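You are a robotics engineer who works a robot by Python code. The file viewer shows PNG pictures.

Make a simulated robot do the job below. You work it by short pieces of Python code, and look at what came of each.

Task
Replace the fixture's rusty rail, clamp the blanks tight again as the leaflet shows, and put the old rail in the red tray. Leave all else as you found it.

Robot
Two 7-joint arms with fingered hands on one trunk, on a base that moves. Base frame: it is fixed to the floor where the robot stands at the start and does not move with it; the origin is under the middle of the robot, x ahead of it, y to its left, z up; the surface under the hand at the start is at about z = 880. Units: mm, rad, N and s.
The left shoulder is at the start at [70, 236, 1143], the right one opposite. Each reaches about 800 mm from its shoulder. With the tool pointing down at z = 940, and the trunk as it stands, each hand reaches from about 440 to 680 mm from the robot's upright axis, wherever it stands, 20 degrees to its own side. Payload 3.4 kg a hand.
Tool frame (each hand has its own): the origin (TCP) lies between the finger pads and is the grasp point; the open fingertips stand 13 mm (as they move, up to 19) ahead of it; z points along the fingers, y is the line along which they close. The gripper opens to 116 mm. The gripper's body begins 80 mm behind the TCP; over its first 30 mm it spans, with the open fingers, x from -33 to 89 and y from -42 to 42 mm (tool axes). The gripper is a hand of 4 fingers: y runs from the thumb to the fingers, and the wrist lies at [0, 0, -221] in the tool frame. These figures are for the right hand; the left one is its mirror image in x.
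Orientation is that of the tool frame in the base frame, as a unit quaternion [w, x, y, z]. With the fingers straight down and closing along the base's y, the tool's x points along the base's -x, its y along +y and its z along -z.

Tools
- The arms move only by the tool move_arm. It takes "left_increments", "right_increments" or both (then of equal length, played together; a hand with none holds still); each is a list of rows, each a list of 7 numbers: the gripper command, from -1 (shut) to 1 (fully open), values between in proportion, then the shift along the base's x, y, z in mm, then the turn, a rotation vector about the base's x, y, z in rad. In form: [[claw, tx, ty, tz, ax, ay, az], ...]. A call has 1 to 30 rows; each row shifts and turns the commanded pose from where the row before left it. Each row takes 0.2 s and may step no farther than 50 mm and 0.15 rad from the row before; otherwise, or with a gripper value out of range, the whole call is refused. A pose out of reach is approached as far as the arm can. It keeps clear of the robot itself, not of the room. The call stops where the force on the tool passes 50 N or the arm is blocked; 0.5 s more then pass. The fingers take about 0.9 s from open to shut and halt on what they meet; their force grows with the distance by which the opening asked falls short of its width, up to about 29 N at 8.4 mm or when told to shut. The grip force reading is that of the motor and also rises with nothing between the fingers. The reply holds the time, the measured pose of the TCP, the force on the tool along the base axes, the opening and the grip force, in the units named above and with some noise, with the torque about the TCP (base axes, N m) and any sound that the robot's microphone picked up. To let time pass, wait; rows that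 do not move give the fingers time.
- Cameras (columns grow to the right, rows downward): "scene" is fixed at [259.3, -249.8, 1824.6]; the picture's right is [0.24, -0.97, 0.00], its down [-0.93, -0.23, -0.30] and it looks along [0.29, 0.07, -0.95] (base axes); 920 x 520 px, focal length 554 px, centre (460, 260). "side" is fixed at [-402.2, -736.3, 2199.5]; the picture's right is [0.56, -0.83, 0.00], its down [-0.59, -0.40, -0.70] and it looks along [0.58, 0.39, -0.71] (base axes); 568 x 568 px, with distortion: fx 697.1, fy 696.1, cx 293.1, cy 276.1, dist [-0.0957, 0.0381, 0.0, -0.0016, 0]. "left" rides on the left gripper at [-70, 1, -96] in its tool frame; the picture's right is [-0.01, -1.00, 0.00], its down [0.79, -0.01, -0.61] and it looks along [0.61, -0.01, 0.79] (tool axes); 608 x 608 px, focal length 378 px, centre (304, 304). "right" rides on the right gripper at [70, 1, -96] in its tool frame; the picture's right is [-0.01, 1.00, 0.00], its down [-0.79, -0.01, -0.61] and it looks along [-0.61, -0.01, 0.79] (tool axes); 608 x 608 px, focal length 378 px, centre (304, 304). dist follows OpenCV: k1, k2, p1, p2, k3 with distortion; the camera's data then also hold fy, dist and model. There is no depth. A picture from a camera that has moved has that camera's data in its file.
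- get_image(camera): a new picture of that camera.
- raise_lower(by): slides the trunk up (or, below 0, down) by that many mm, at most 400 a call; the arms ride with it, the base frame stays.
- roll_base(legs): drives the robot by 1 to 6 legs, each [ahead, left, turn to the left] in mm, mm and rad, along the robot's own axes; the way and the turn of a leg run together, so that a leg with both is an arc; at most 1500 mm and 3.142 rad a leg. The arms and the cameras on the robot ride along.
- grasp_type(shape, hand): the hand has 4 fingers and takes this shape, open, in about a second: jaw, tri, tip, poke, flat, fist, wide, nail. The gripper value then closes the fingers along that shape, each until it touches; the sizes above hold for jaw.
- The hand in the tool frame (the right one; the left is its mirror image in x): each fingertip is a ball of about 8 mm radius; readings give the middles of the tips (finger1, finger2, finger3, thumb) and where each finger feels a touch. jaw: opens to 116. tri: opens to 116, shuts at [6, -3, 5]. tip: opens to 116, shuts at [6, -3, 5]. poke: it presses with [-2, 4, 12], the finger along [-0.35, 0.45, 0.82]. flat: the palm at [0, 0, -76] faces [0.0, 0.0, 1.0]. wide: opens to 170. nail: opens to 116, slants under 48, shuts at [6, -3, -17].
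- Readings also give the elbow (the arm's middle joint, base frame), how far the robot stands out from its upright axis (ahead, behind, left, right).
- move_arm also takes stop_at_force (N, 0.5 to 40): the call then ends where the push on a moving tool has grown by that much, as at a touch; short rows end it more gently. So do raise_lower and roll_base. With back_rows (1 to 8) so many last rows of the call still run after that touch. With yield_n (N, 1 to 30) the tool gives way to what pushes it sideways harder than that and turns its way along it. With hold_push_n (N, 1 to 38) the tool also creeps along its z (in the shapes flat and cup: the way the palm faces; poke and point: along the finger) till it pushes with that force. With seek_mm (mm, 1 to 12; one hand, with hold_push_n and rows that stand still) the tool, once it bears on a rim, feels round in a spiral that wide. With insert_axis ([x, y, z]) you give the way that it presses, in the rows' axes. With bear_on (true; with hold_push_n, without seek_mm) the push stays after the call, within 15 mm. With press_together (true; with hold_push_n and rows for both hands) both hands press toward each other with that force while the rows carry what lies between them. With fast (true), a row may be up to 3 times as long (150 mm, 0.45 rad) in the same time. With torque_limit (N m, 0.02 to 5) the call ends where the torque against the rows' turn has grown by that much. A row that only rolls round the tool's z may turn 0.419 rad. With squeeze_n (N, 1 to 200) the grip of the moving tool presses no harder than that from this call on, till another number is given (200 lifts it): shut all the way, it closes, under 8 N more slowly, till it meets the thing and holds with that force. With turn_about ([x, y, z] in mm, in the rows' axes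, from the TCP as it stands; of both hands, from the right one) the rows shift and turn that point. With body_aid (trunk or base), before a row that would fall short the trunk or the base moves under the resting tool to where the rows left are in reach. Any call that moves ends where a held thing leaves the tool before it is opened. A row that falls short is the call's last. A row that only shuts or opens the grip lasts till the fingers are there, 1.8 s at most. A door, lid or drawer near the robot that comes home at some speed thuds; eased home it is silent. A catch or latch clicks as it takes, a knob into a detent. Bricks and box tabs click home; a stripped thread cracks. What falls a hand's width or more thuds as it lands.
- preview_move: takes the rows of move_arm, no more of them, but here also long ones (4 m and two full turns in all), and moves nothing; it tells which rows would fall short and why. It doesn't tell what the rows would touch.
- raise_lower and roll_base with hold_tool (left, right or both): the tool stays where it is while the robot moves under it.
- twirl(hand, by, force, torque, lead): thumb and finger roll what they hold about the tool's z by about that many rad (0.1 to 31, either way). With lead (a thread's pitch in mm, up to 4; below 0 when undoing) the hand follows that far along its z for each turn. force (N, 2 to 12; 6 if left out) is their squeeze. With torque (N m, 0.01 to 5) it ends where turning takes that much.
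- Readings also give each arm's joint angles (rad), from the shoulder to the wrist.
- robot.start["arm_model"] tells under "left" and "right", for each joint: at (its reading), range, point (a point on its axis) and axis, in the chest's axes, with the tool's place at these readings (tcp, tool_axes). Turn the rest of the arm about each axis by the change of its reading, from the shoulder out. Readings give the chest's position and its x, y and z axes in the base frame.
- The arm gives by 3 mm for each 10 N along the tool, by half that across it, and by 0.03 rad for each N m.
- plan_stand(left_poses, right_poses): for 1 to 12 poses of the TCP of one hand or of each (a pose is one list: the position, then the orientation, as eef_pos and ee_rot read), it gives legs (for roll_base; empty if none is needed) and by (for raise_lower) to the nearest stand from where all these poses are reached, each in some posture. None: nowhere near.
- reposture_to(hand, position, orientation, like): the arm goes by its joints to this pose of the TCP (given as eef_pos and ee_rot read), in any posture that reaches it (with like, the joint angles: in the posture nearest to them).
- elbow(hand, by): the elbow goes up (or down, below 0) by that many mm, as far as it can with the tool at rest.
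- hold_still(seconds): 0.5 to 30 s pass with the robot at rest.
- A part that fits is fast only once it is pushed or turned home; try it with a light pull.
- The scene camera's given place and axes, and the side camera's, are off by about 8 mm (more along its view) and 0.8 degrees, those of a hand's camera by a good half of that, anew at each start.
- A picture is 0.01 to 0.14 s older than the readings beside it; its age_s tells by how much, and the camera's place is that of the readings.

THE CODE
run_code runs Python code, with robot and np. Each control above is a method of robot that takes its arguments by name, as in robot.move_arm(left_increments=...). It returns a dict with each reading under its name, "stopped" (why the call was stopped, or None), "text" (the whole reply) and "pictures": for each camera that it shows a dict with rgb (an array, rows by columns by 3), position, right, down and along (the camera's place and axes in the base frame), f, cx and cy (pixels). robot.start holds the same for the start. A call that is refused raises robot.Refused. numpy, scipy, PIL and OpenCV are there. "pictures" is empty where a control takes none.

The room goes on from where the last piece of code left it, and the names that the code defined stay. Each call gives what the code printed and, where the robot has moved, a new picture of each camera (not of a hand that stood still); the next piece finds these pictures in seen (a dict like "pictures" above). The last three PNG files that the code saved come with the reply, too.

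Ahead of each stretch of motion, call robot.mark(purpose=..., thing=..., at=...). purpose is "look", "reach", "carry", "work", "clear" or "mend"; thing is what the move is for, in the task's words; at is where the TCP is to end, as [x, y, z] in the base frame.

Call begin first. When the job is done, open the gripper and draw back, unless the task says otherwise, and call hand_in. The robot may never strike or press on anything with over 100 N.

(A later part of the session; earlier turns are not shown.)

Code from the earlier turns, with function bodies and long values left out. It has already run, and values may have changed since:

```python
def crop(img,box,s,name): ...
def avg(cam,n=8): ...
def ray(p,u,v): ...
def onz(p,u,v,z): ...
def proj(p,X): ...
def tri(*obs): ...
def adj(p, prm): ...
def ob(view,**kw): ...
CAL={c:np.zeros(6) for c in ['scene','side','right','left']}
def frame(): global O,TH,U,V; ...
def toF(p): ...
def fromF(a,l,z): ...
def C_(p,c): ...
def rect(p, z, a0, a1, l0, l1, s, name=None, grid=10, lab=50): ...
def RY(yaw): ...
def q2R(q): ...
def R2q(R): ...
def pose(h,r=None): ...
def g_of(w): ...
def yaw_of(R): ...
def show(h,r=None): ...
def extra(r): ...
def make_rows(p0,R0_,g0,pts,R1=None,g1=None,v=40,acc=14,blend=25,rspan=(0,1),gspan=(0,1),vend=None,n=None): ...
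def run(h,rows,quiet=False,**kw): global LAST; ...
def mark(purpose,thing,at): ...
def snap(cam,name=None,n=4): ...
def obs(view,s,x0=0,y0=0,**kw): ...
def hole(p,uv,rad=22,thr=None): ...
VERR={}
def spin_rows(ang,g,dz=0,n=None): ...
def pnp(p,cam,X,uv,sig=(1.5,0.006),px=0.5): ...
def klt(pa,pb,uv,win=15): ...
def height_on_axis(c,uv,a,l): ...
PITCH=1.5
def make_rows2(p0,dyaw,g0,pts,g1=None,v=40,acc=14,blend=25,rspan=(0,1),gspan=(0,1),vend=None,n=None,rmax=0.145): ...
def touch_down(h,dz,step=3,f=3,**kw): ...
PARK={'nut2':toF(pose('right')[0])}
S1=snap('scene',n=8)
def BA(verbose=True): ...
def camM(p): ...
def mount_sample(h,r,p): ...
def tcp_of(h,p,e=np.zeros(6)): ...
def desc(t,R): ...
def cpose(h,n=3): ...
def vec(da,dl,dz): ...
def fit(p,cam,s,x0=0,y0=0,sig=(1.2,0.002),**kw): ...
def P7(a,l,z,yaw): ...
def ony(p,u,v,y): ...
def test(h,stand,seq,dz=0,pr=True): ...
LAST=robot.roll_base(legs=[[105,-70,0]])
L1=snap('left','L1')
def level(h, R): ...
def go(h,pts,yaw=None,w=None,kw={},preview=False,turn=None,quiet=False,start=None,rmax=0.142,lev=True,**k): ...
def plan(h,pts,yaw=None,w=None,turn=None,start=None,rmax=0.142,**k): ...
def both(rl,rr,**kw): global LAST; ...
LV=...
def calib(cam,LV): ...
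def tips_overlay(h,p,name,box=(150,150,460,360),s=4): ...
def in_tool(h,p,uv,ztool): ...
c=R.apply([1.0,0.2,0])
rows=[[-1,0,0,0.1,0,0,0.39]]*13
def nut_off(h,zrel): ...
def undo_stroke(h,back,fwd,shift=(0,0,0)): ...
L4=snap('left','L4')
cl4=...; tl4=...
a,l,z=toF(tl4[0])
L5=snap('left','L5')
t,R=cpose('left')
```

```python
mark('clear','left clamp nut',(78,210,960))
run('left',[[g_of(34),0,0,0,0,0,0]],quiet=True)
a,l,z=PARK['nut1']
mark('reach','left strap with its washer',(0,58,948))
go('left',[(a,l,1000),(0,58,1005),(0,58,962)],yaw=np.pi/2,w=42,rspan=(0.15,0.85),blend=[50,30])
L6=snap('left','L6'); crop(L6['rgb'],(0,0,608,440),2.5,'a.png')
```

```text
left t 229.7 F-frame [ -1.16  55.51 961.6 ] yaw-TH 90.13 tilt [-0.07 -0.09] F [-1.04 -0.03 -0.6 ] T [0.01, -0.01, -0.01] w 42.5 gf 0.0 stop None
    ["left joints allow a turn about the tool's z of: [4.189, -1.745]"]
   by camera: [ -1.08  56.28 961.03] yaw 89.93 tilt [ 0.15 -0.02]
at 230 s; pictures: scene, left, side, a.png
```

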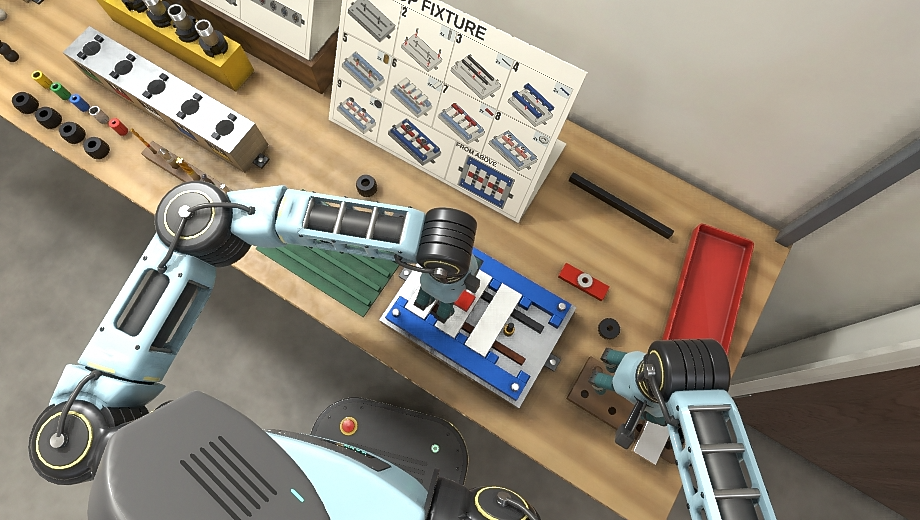

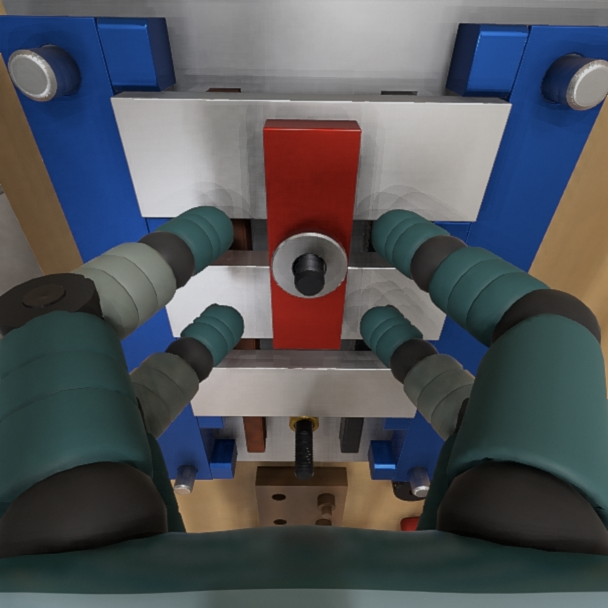

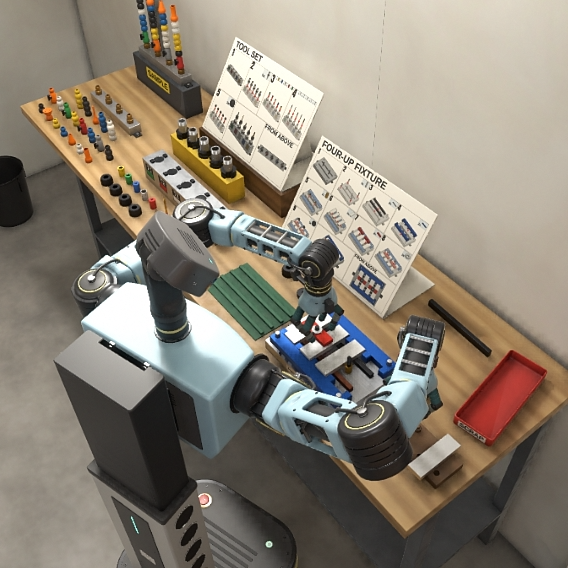

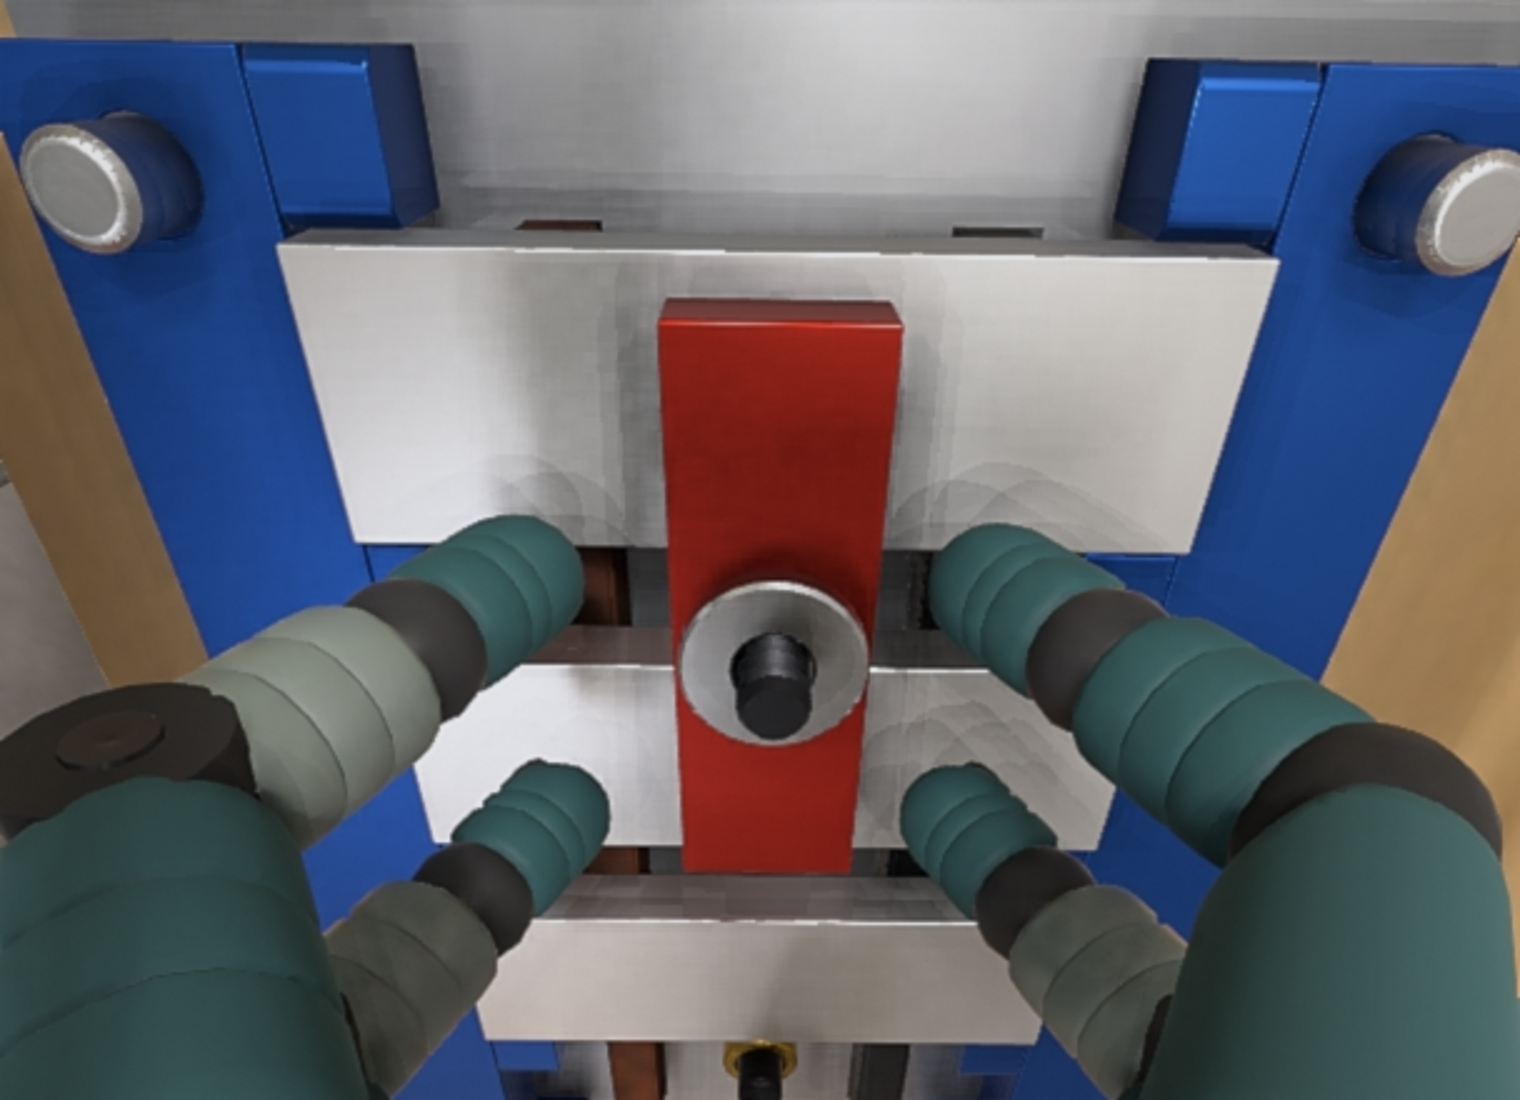

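```python
LV['L4']=(L4,2.5,dict(b2NR=(387,112),b2NL=(707,140),b1NR=(871,157),b1NL=(1176,185),NL=(1312,35),b2FR=(485,855),b1FR=(783,871),cNLi=(1312,183)))
LV['L6']=(L6,2.5,dict(NL=(72,190),FL=(1478,214),b1NL=(278,245),b1FL=(1279,261),b1NR=(356,542),b1FR=(1189,553),b2NR=(433,842),b2FR=(1099,850),cNLi=(237,44),cFLi=(1329,65),nut1tip=(773,709)))
calib('left',LV)
t6=tcp_of('left',L6,VERR['L6'])
go('left',[(-0.2,58,953),(-0.2,58,947.8)],start=t6,w=38,v=4,acc=4,blend=2,kw=dict(stop_at_force=3.5))
L7=snap('left','L7')
print('stud in tool',in_tool('left',L7,(0,0),0)); crop(L7['rgb'],(0,0,608,440),2.5,'a.png')
```

```text
[ 0.13 -0.39 -1.76] [ 0.01  0.07 -0.18]
L0 [1.13 0.7  0.45] [-0.06  0.03  0.11] 0.28526370954897146 [-127.71  165.82 1037.96] yaw 18.09 tilt [-0.02 -0.18]
L1 [0.25 0.93 0.4 ] [-0.07  0.08  0.08] 0.561419097656684 [  -5.07  132.29 1037.8 ] yaw 18.03 tilt [-0.14 -0.24]
L2 [ 0.41 -1.7  -1.81] [ 0.11 -0.16 -0.05] 0.49754377220560864 [ -0.28  58.2  988.82] yaw -125.10 tilt [-0.17 -0.18]
L4 [-1.04 -1.16  0.36] [ 0.14  0.02 -0.09] 0.6720100923681521 [  0.74  59.35 970.69] yaw -176.36 tilt [-0.02  0.13]
L6 [-0.74  1.22  0.51] [-0.12  0.05 -0.08] 0.9974954359223698 [ -1.71  54.81 961.51] yaw 90.02 tilt [ 0.14 -0.14]
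left t 231.2 F-frame [  1.32  59.8  948.8 ] yaw-TH 90.07 tilt [-0.4   0.43] F [0.25 0.19 1.8 ] T [0.02, -0.07, 0.01] w 37.4 gf 0.0 stop None
    ['left_touch: [-, -, -, [-19.5, -30.3, 14.2]]', "left joints allow a turn about the tool's z of: [4.189, -1.745]"]
   by camera: [  0.92  59.94 948.91] yaw 90.06 tilt [-0.2   0.24]
stud in tool [-73.09  62.23   0.  ]
at 231 s; pictures: scene, left, side, a.png
```

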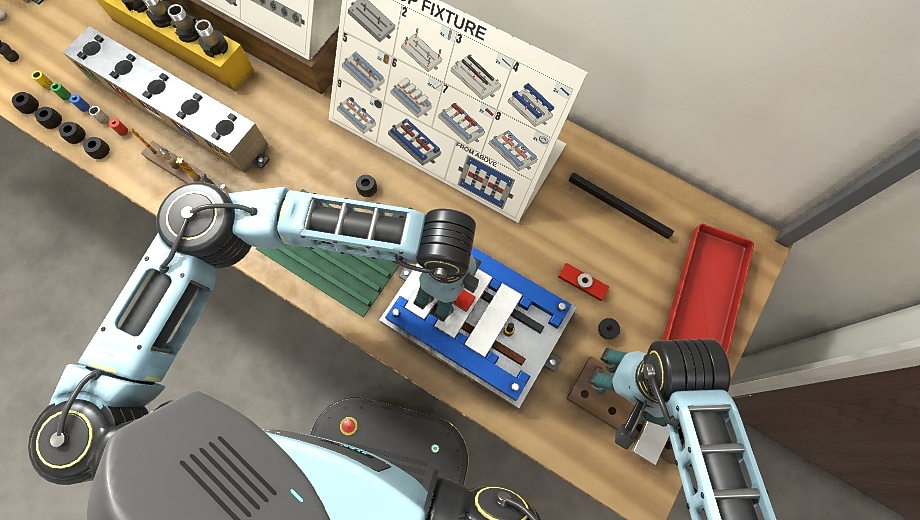

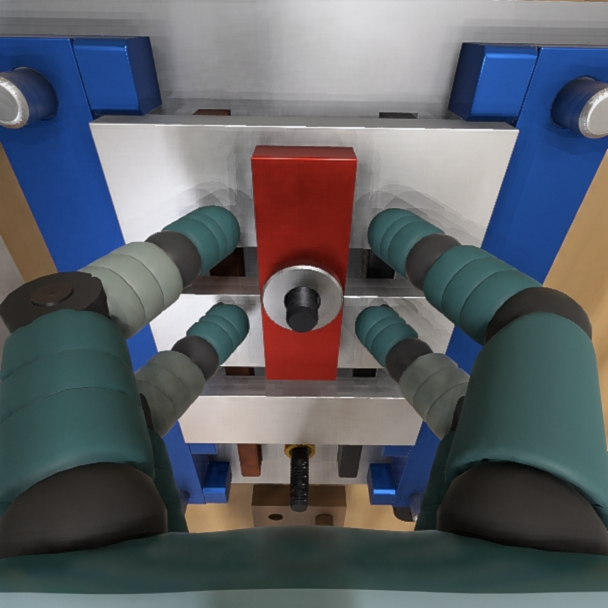

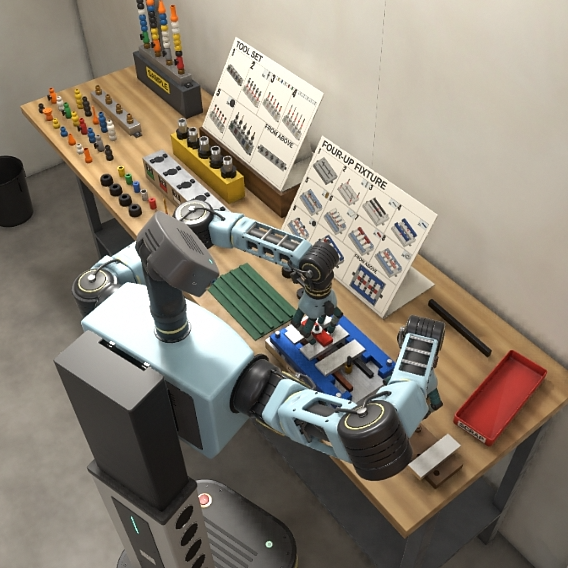

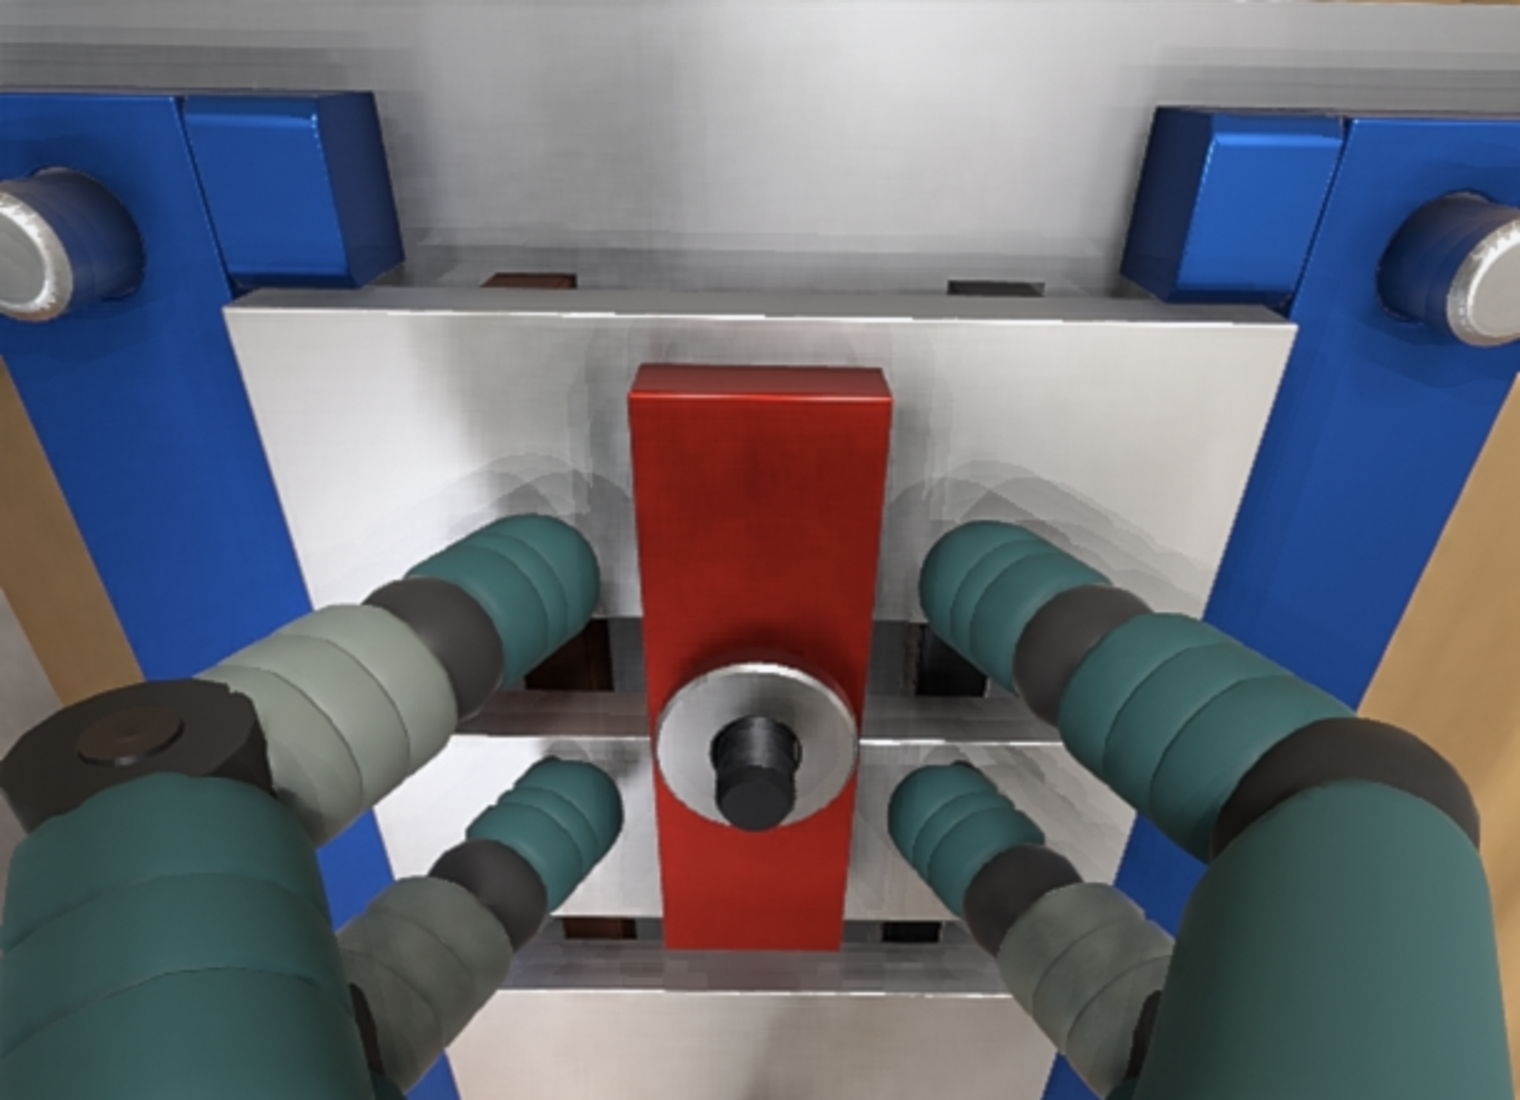

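```python
run('left',[[-1,0,0,0,0,0,0]],squeeze_n=16)
L8=snap('left','L8')
mark('carry','left strap with its washer',(-20,335,903))
run('left',[[-1,0,0,z,0,0,0] for z in (2,4,6,8,8)],stop_at_force=8)
L9=snap('left','L9'); crop(L9['rgb'],(0,0,608,440),2.5,'a.png'); print(desc(*cpose('left')))
# mat ribs from two views
c=adj(L1,CAL['left']+VERR['L1']); s=C_(S1,'scene')
for z in (882,885,888): print(z,[toF(onz(c,u/2.5,v/2.5,z))[:2] for u,v in ((622,272),(594,397),(569,503),(547,597))])
c4=adj(L4,CAL['left']+VERR['L4'])
for z in (882,885,888): print(z,[toF(onz(c4,u/2.5,v/2.5,z))[:2] for u,v in ((1433,260),(1354,432),(1290,577))])
```

```text
left t 232.5 F-frame [  1.44  59.42 948.5 ] yaw-TH 90.13 tilt [-0.21  0.29] F [0.98 0.22 1.9 ] T [-0.05, -0.01, 0.0] w 22.6 gf 15.6 stop None
    ['left_mean force: [0.54, -0.23, 2.93]', 'left_touch: [[-19.6, 13.4, 3.8], [19.3, 14.1, 5.1], [20.0, -15.0, 5.0], [-18.1, -14.4, 4.7]]', 'right_mean force: [0.03, 0.09, 0.1]', "left joints allow a turn about the tool's z of: [4.189, -1.745]"]
left t 234.3 F-frame [ -0.92  60.54 974.  ] yaw-TH 90.23 tilt [-0.24  0.45] F [ 0.98  0.22 -1.8 ] T [0.01, -0.01, -0.01] w 22.8 gf 15.6 stop None
    ['left_touch: [[-18.9, 14.7, 3.9], [19.3, 13.8, 3.4], [19.4, -13.4, 4.0], [-18.2, -14.8, 4.4]]', "left joints allow a turn about the tool's z of: [4.189, -1.745]"]
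[ -1.01  61.67 973.64] yaw 90.01 tilt [-0.17  0.46]
882 [array([  9.04, 172.4 ]), array([-21.98, 172.3 ]), array([-52.48, 172.53]), array([-83.4 , 172.71])]
885 [array([  9.67, 172.21]), array([-20.98, 172.1 ]), array([-51.12, 172.32]), array([-81.66, 172.51])]
888 [array([ 10.31, 172.01]), array([-19.97, 171.9 ]), array([-49.75, 172.12]), array([-79.93, 172.3 ])]
882 [array([-48.9 , 174.29]), array([-18.67, 174.2 ]), array([ 12.46, 174.66])]
885 [array([-49.25, 172.35]), array([-19.5 , 172.25]), array([ 11.13, 172.71])]
888 [array([-49.6, 170.4]), array([-20.34, 170.31]), array([  9.79, 170.75])]
at 234 s; pictures: scene, left, side, a.png
```

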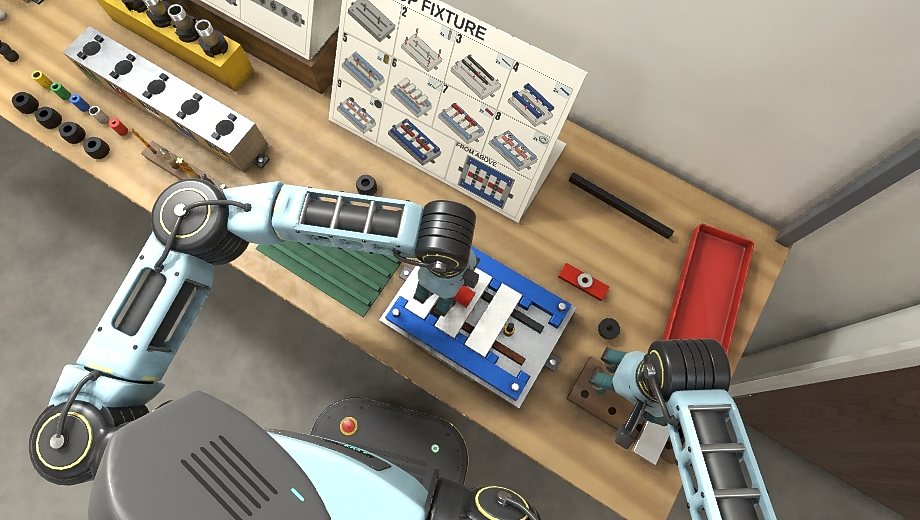

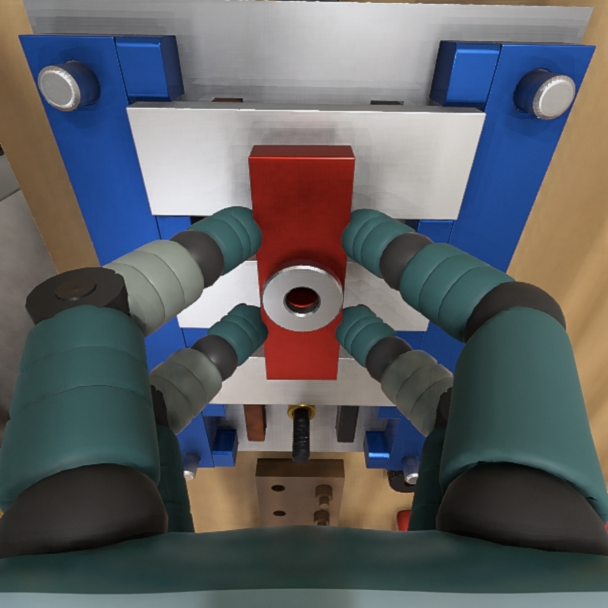

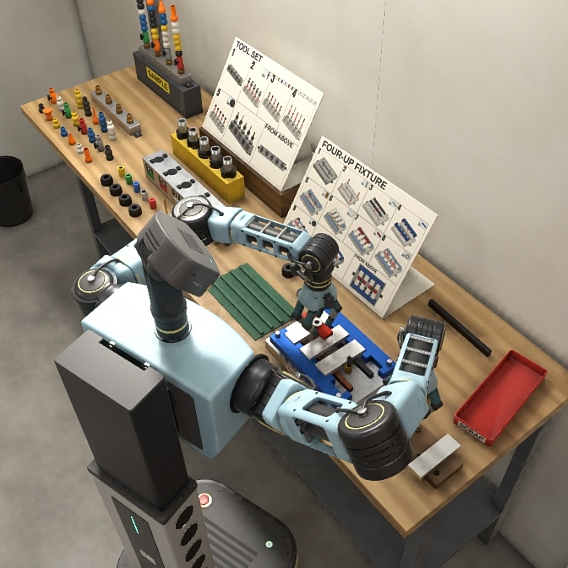

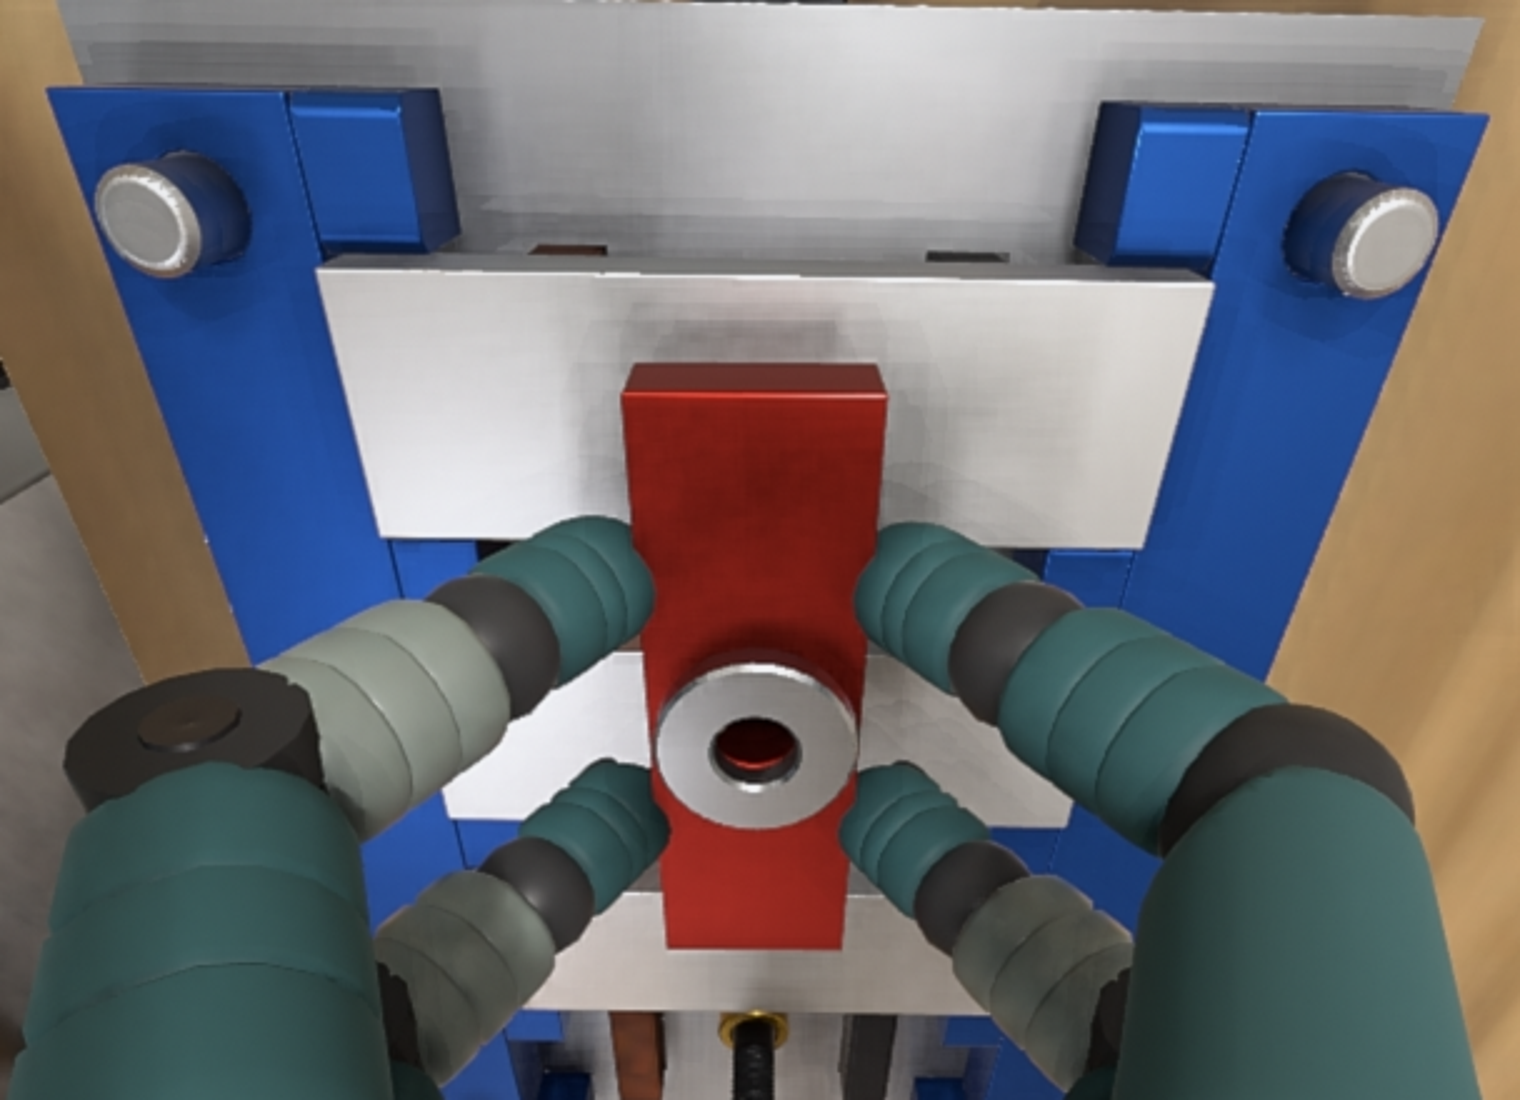

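```python
go('left',[(-1,61,995),(-20,345,985),(-20,345,911)],yaw=0,v=30,acc=8,blend=[14,35],rspan=(0.1,0.85))
touch_down('left',14,step=2,f=3.5)
t,R=cpose('left'); PARK['strap1']=toF(t); print(desc(t,R))
L10=snap('left','L10'); crop(L10['rgb'],(0,0,608,440),2.5,'a.png')
```

```text
left t 238.9 F-frame [-19.01 344.72 912.8 ] yaw-TH 0.15 tilt [0.11 0.02] F [-0.09 -0.03 -1.6 ] T [0.0, -0.01, -0.02] w 22.7 gf 15.7 stop None
    ['left_touch: [[-19.0, 13.8, 4.3], [18.6, 14.0, 3.6], [18.7, -14.2, 4.7], [-18.0, -14.2, 4.0]]', "left joints allow a turn about the tool's z of: [2.094, -3.84]"]
   by camera: [-19.81 345.94 913.06] yaw 0.09 tilt [ 0.03 -0.18]
left t 240.7 F-frame [-18.97 345.25 905.9 ] yaw-TH 0.15 tilt [0.11 0.02] F [-0.41  0.6  -0.5 ] T [0.03, -0.01, 0.01] w 22.8 gf 16.2 stop stopped in row 6 (left hand): the force on the tool changed by as much as was asked; the commanded pose now lies on the row's line, as far along as the tool got
    ['left_touch: [[-19.0, 13.9, 4.2], [19.4, 14.4, 4.1], [18.8, -14.6, 4.5], [-18.3, -14.1, 4.1]]', "left joints allow a turn about the tool's z of: [2.094, -3.84]", "stopped in row 6 (left hand): the force on the tool changed by as much as was asked; the commanded pose now lies on the row's line, as far along as the tool got"]
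[-19.46 345.08 905.99] yaw -0.01 tilt [ 0.1  -0.12]
at 241 s; pictures: scene, left, side, a.png
```

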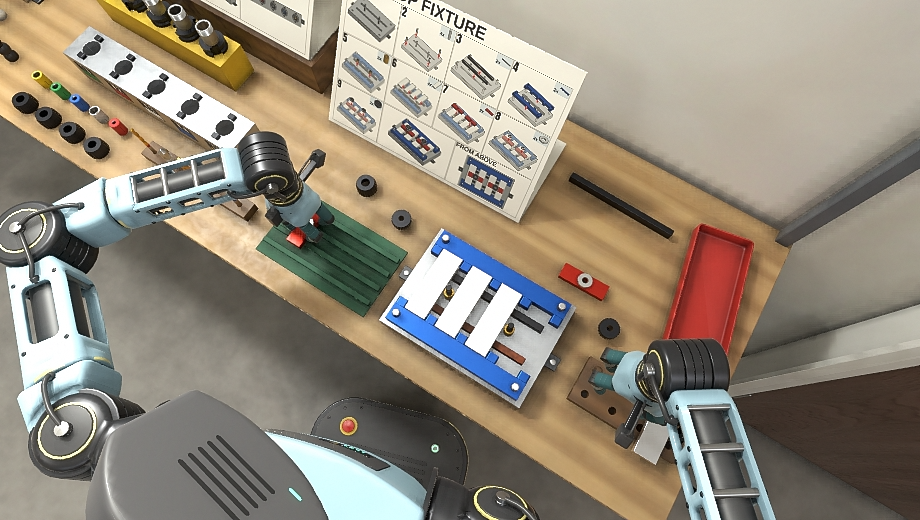

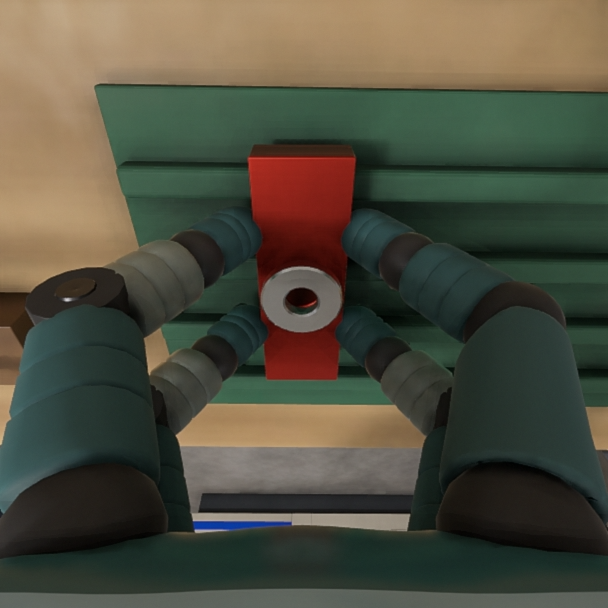

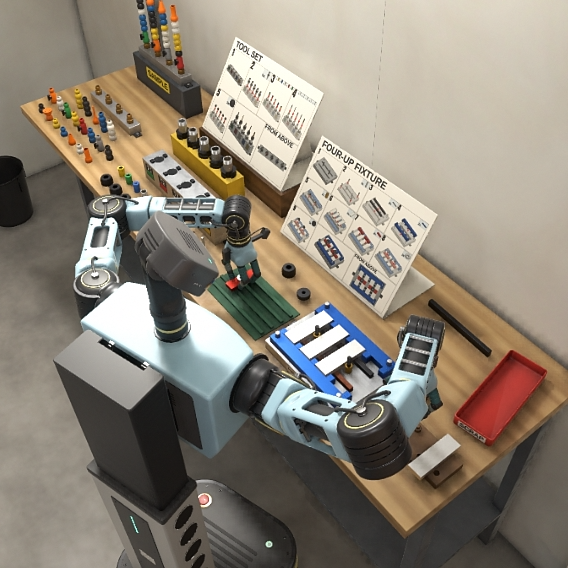

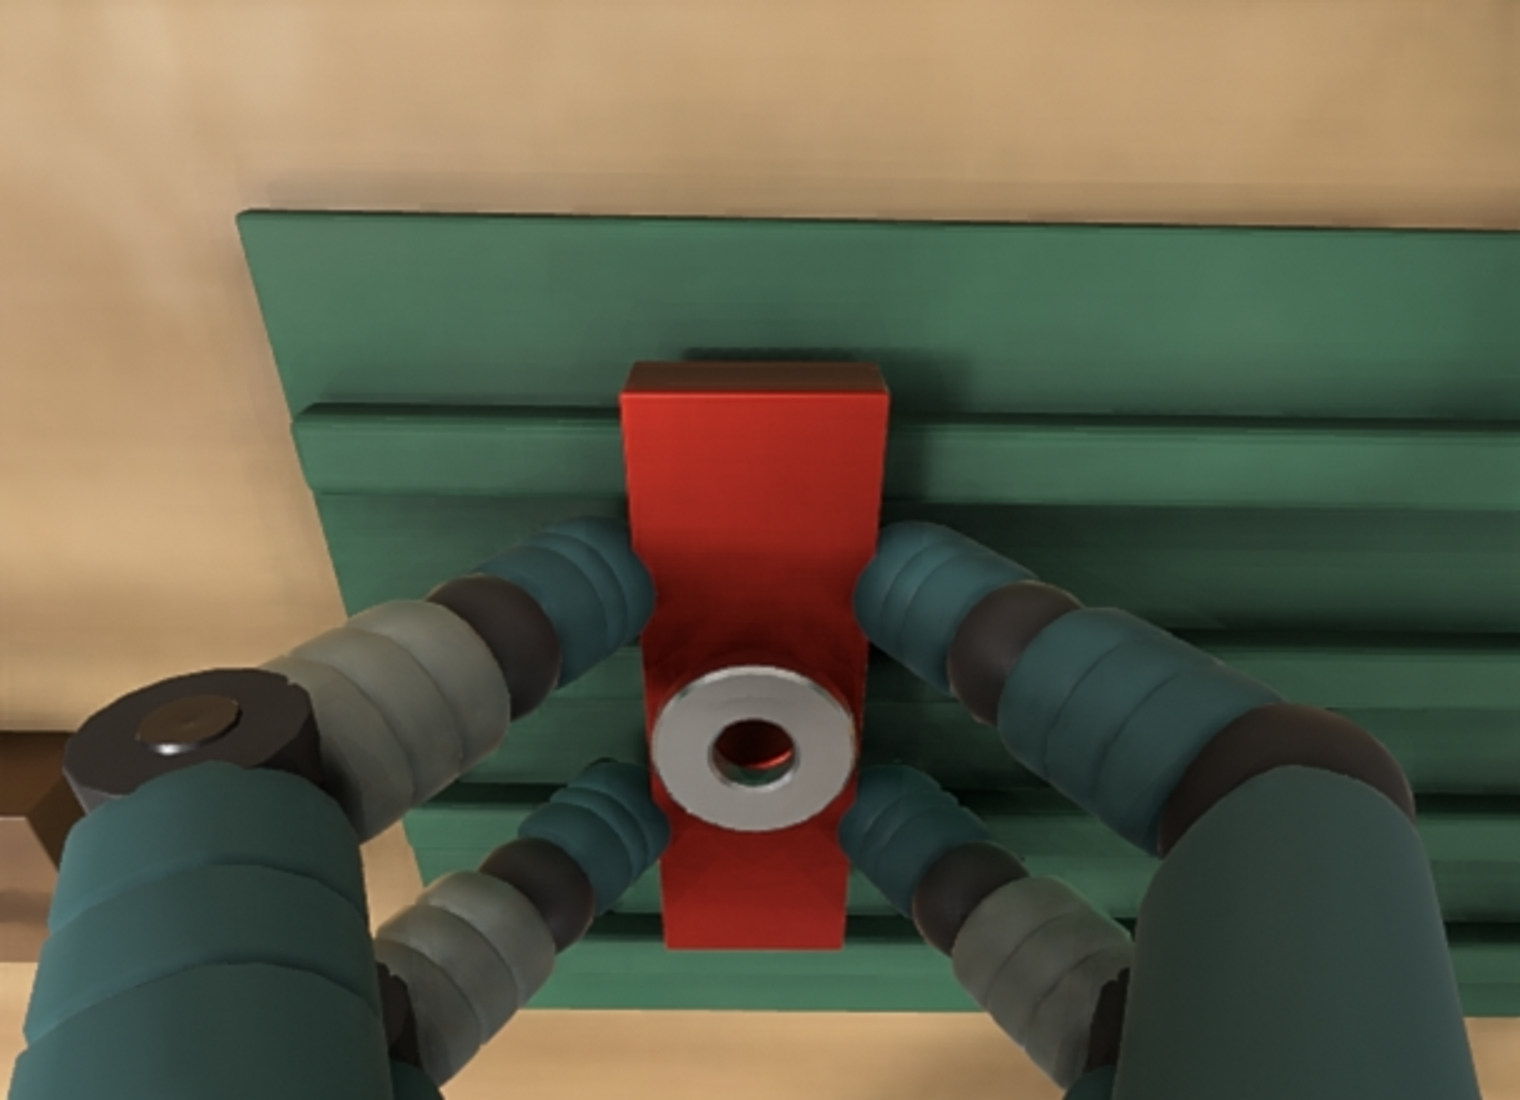

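```python
mark('clear','left strap with its washer',(-20,345,960))
run('left',[[g_of(42),0,0,0,0,0,0]],quiet=True)
a,l,z=PARK['strap1']
mark('reach','leftmost blank',(0,89,934))
go('left',[(a,l,990),(0,90,1000),(0,90,952)],yaw=0,w=46,blend=[45,25])
L11=snap('left','L11'); crop(L11['rgb'],(0,0,608,440),2.5,'a.png'); print(LAST['left_fingertips'])
```

```text
left t 244.8 F-frame [  0.01  87.8  953.6 ] yaw-TH 0.26 tilt [0.04 0.47] F [ 0.25  0.19 -0.8 ] T [0.03, 0.01, -0.01] w 45.5 gf 0.1 stop None
    ["left joints allow a turn about the tool's z of: [2.443, -3.316]"]
   by camera: [ -0.2   86.98 954.52] yaw 0.04 tilt [-0.02  0.39]
[[-19.6, 30.9, 5.0], [18.6, 30.4, 5.5], [19.0, -29.4, 4.5], [-18.2, -31.6, 5.6]]
at 245 s; pictures: scene, left, side, a.png
```

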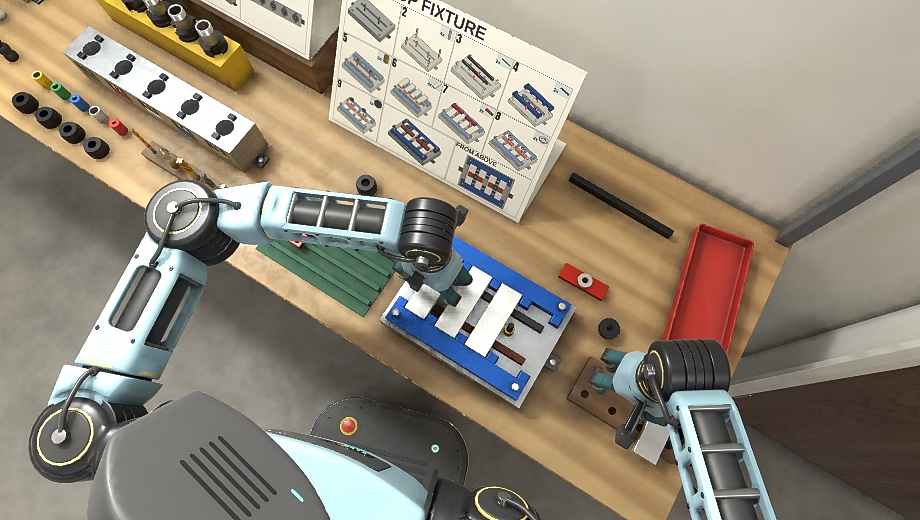

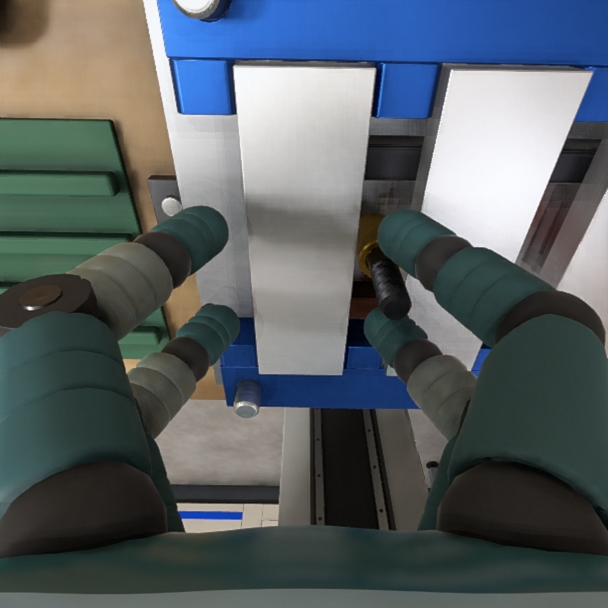

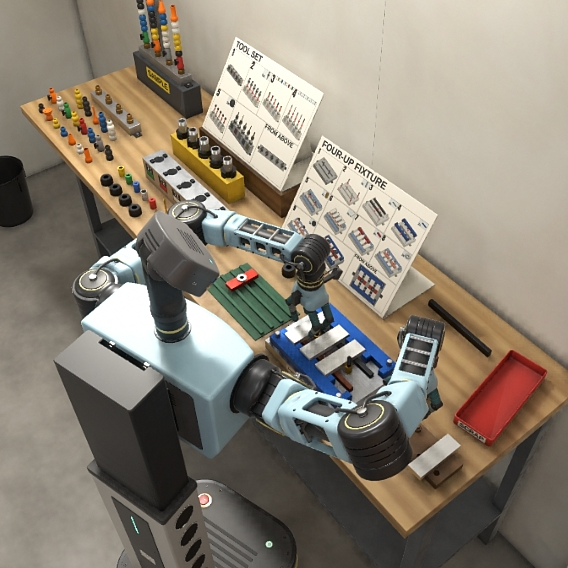

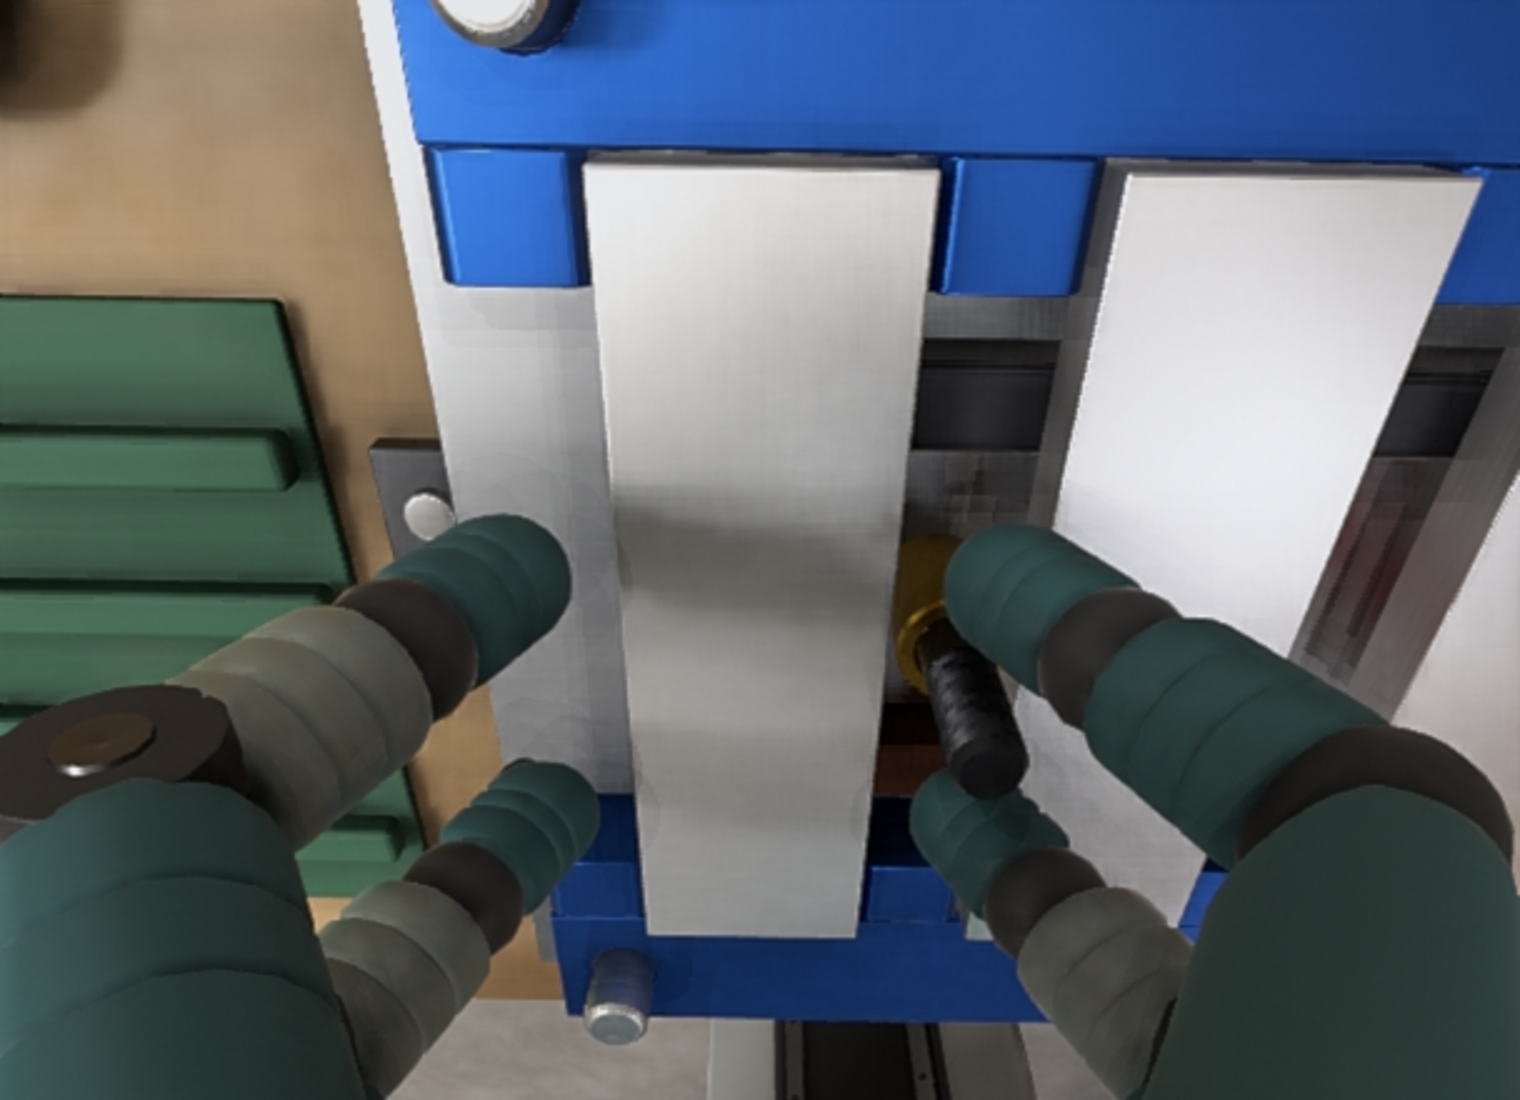

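```python
cl11,t11=fit(L11,'left',2.5,b1FL=(584,166),b1FR=(938,171),b2FL=(1128,175),b2FR=(1481,180),b1NL=(647,933),b1NR=(855,937),b2NL=(966,938),NL=(616,1027),nut1tip=(993,773),cNL=(567,1014),cFLi=(417,141))
go('left',[(-0.1,89.6,948),(-0.1,89.6,934)],start=t11,v=4,acc=4,blend=1,lev=False,kw=dict(stop_at_force=4))
L12=snap('left','L12'); crop(L12['rgb'],(0,0,608,440),2.5,'a.png')
```

```text
fit rms 0.73 e [ 0.82 -0.24  1.33] true TCP [ -0.83  86.01 953.33] yaw -0.01 tilt [-0.04  0.25]
left t 246.5 F-frame [  0.44  92.89 934.5 ] yaw-TH 0.26 tilt [0.06 0.36] F [-0.   -0.95  0.6 ] T [-0.04, -0.01, -0.03] w 45.4 gf 0.1 stop None
    ['left_touch: [-, -, -, [-18.1, -23.9, 4.7]]', "left joints allow a turn about the tool's z of: [2.443, -3.491]"]
   by camera: [  0.75  92.38 934.53] yaw 0.05 tilt [0.14 0.46]
at 247 s; pictures: scene, left, side, a.png
```

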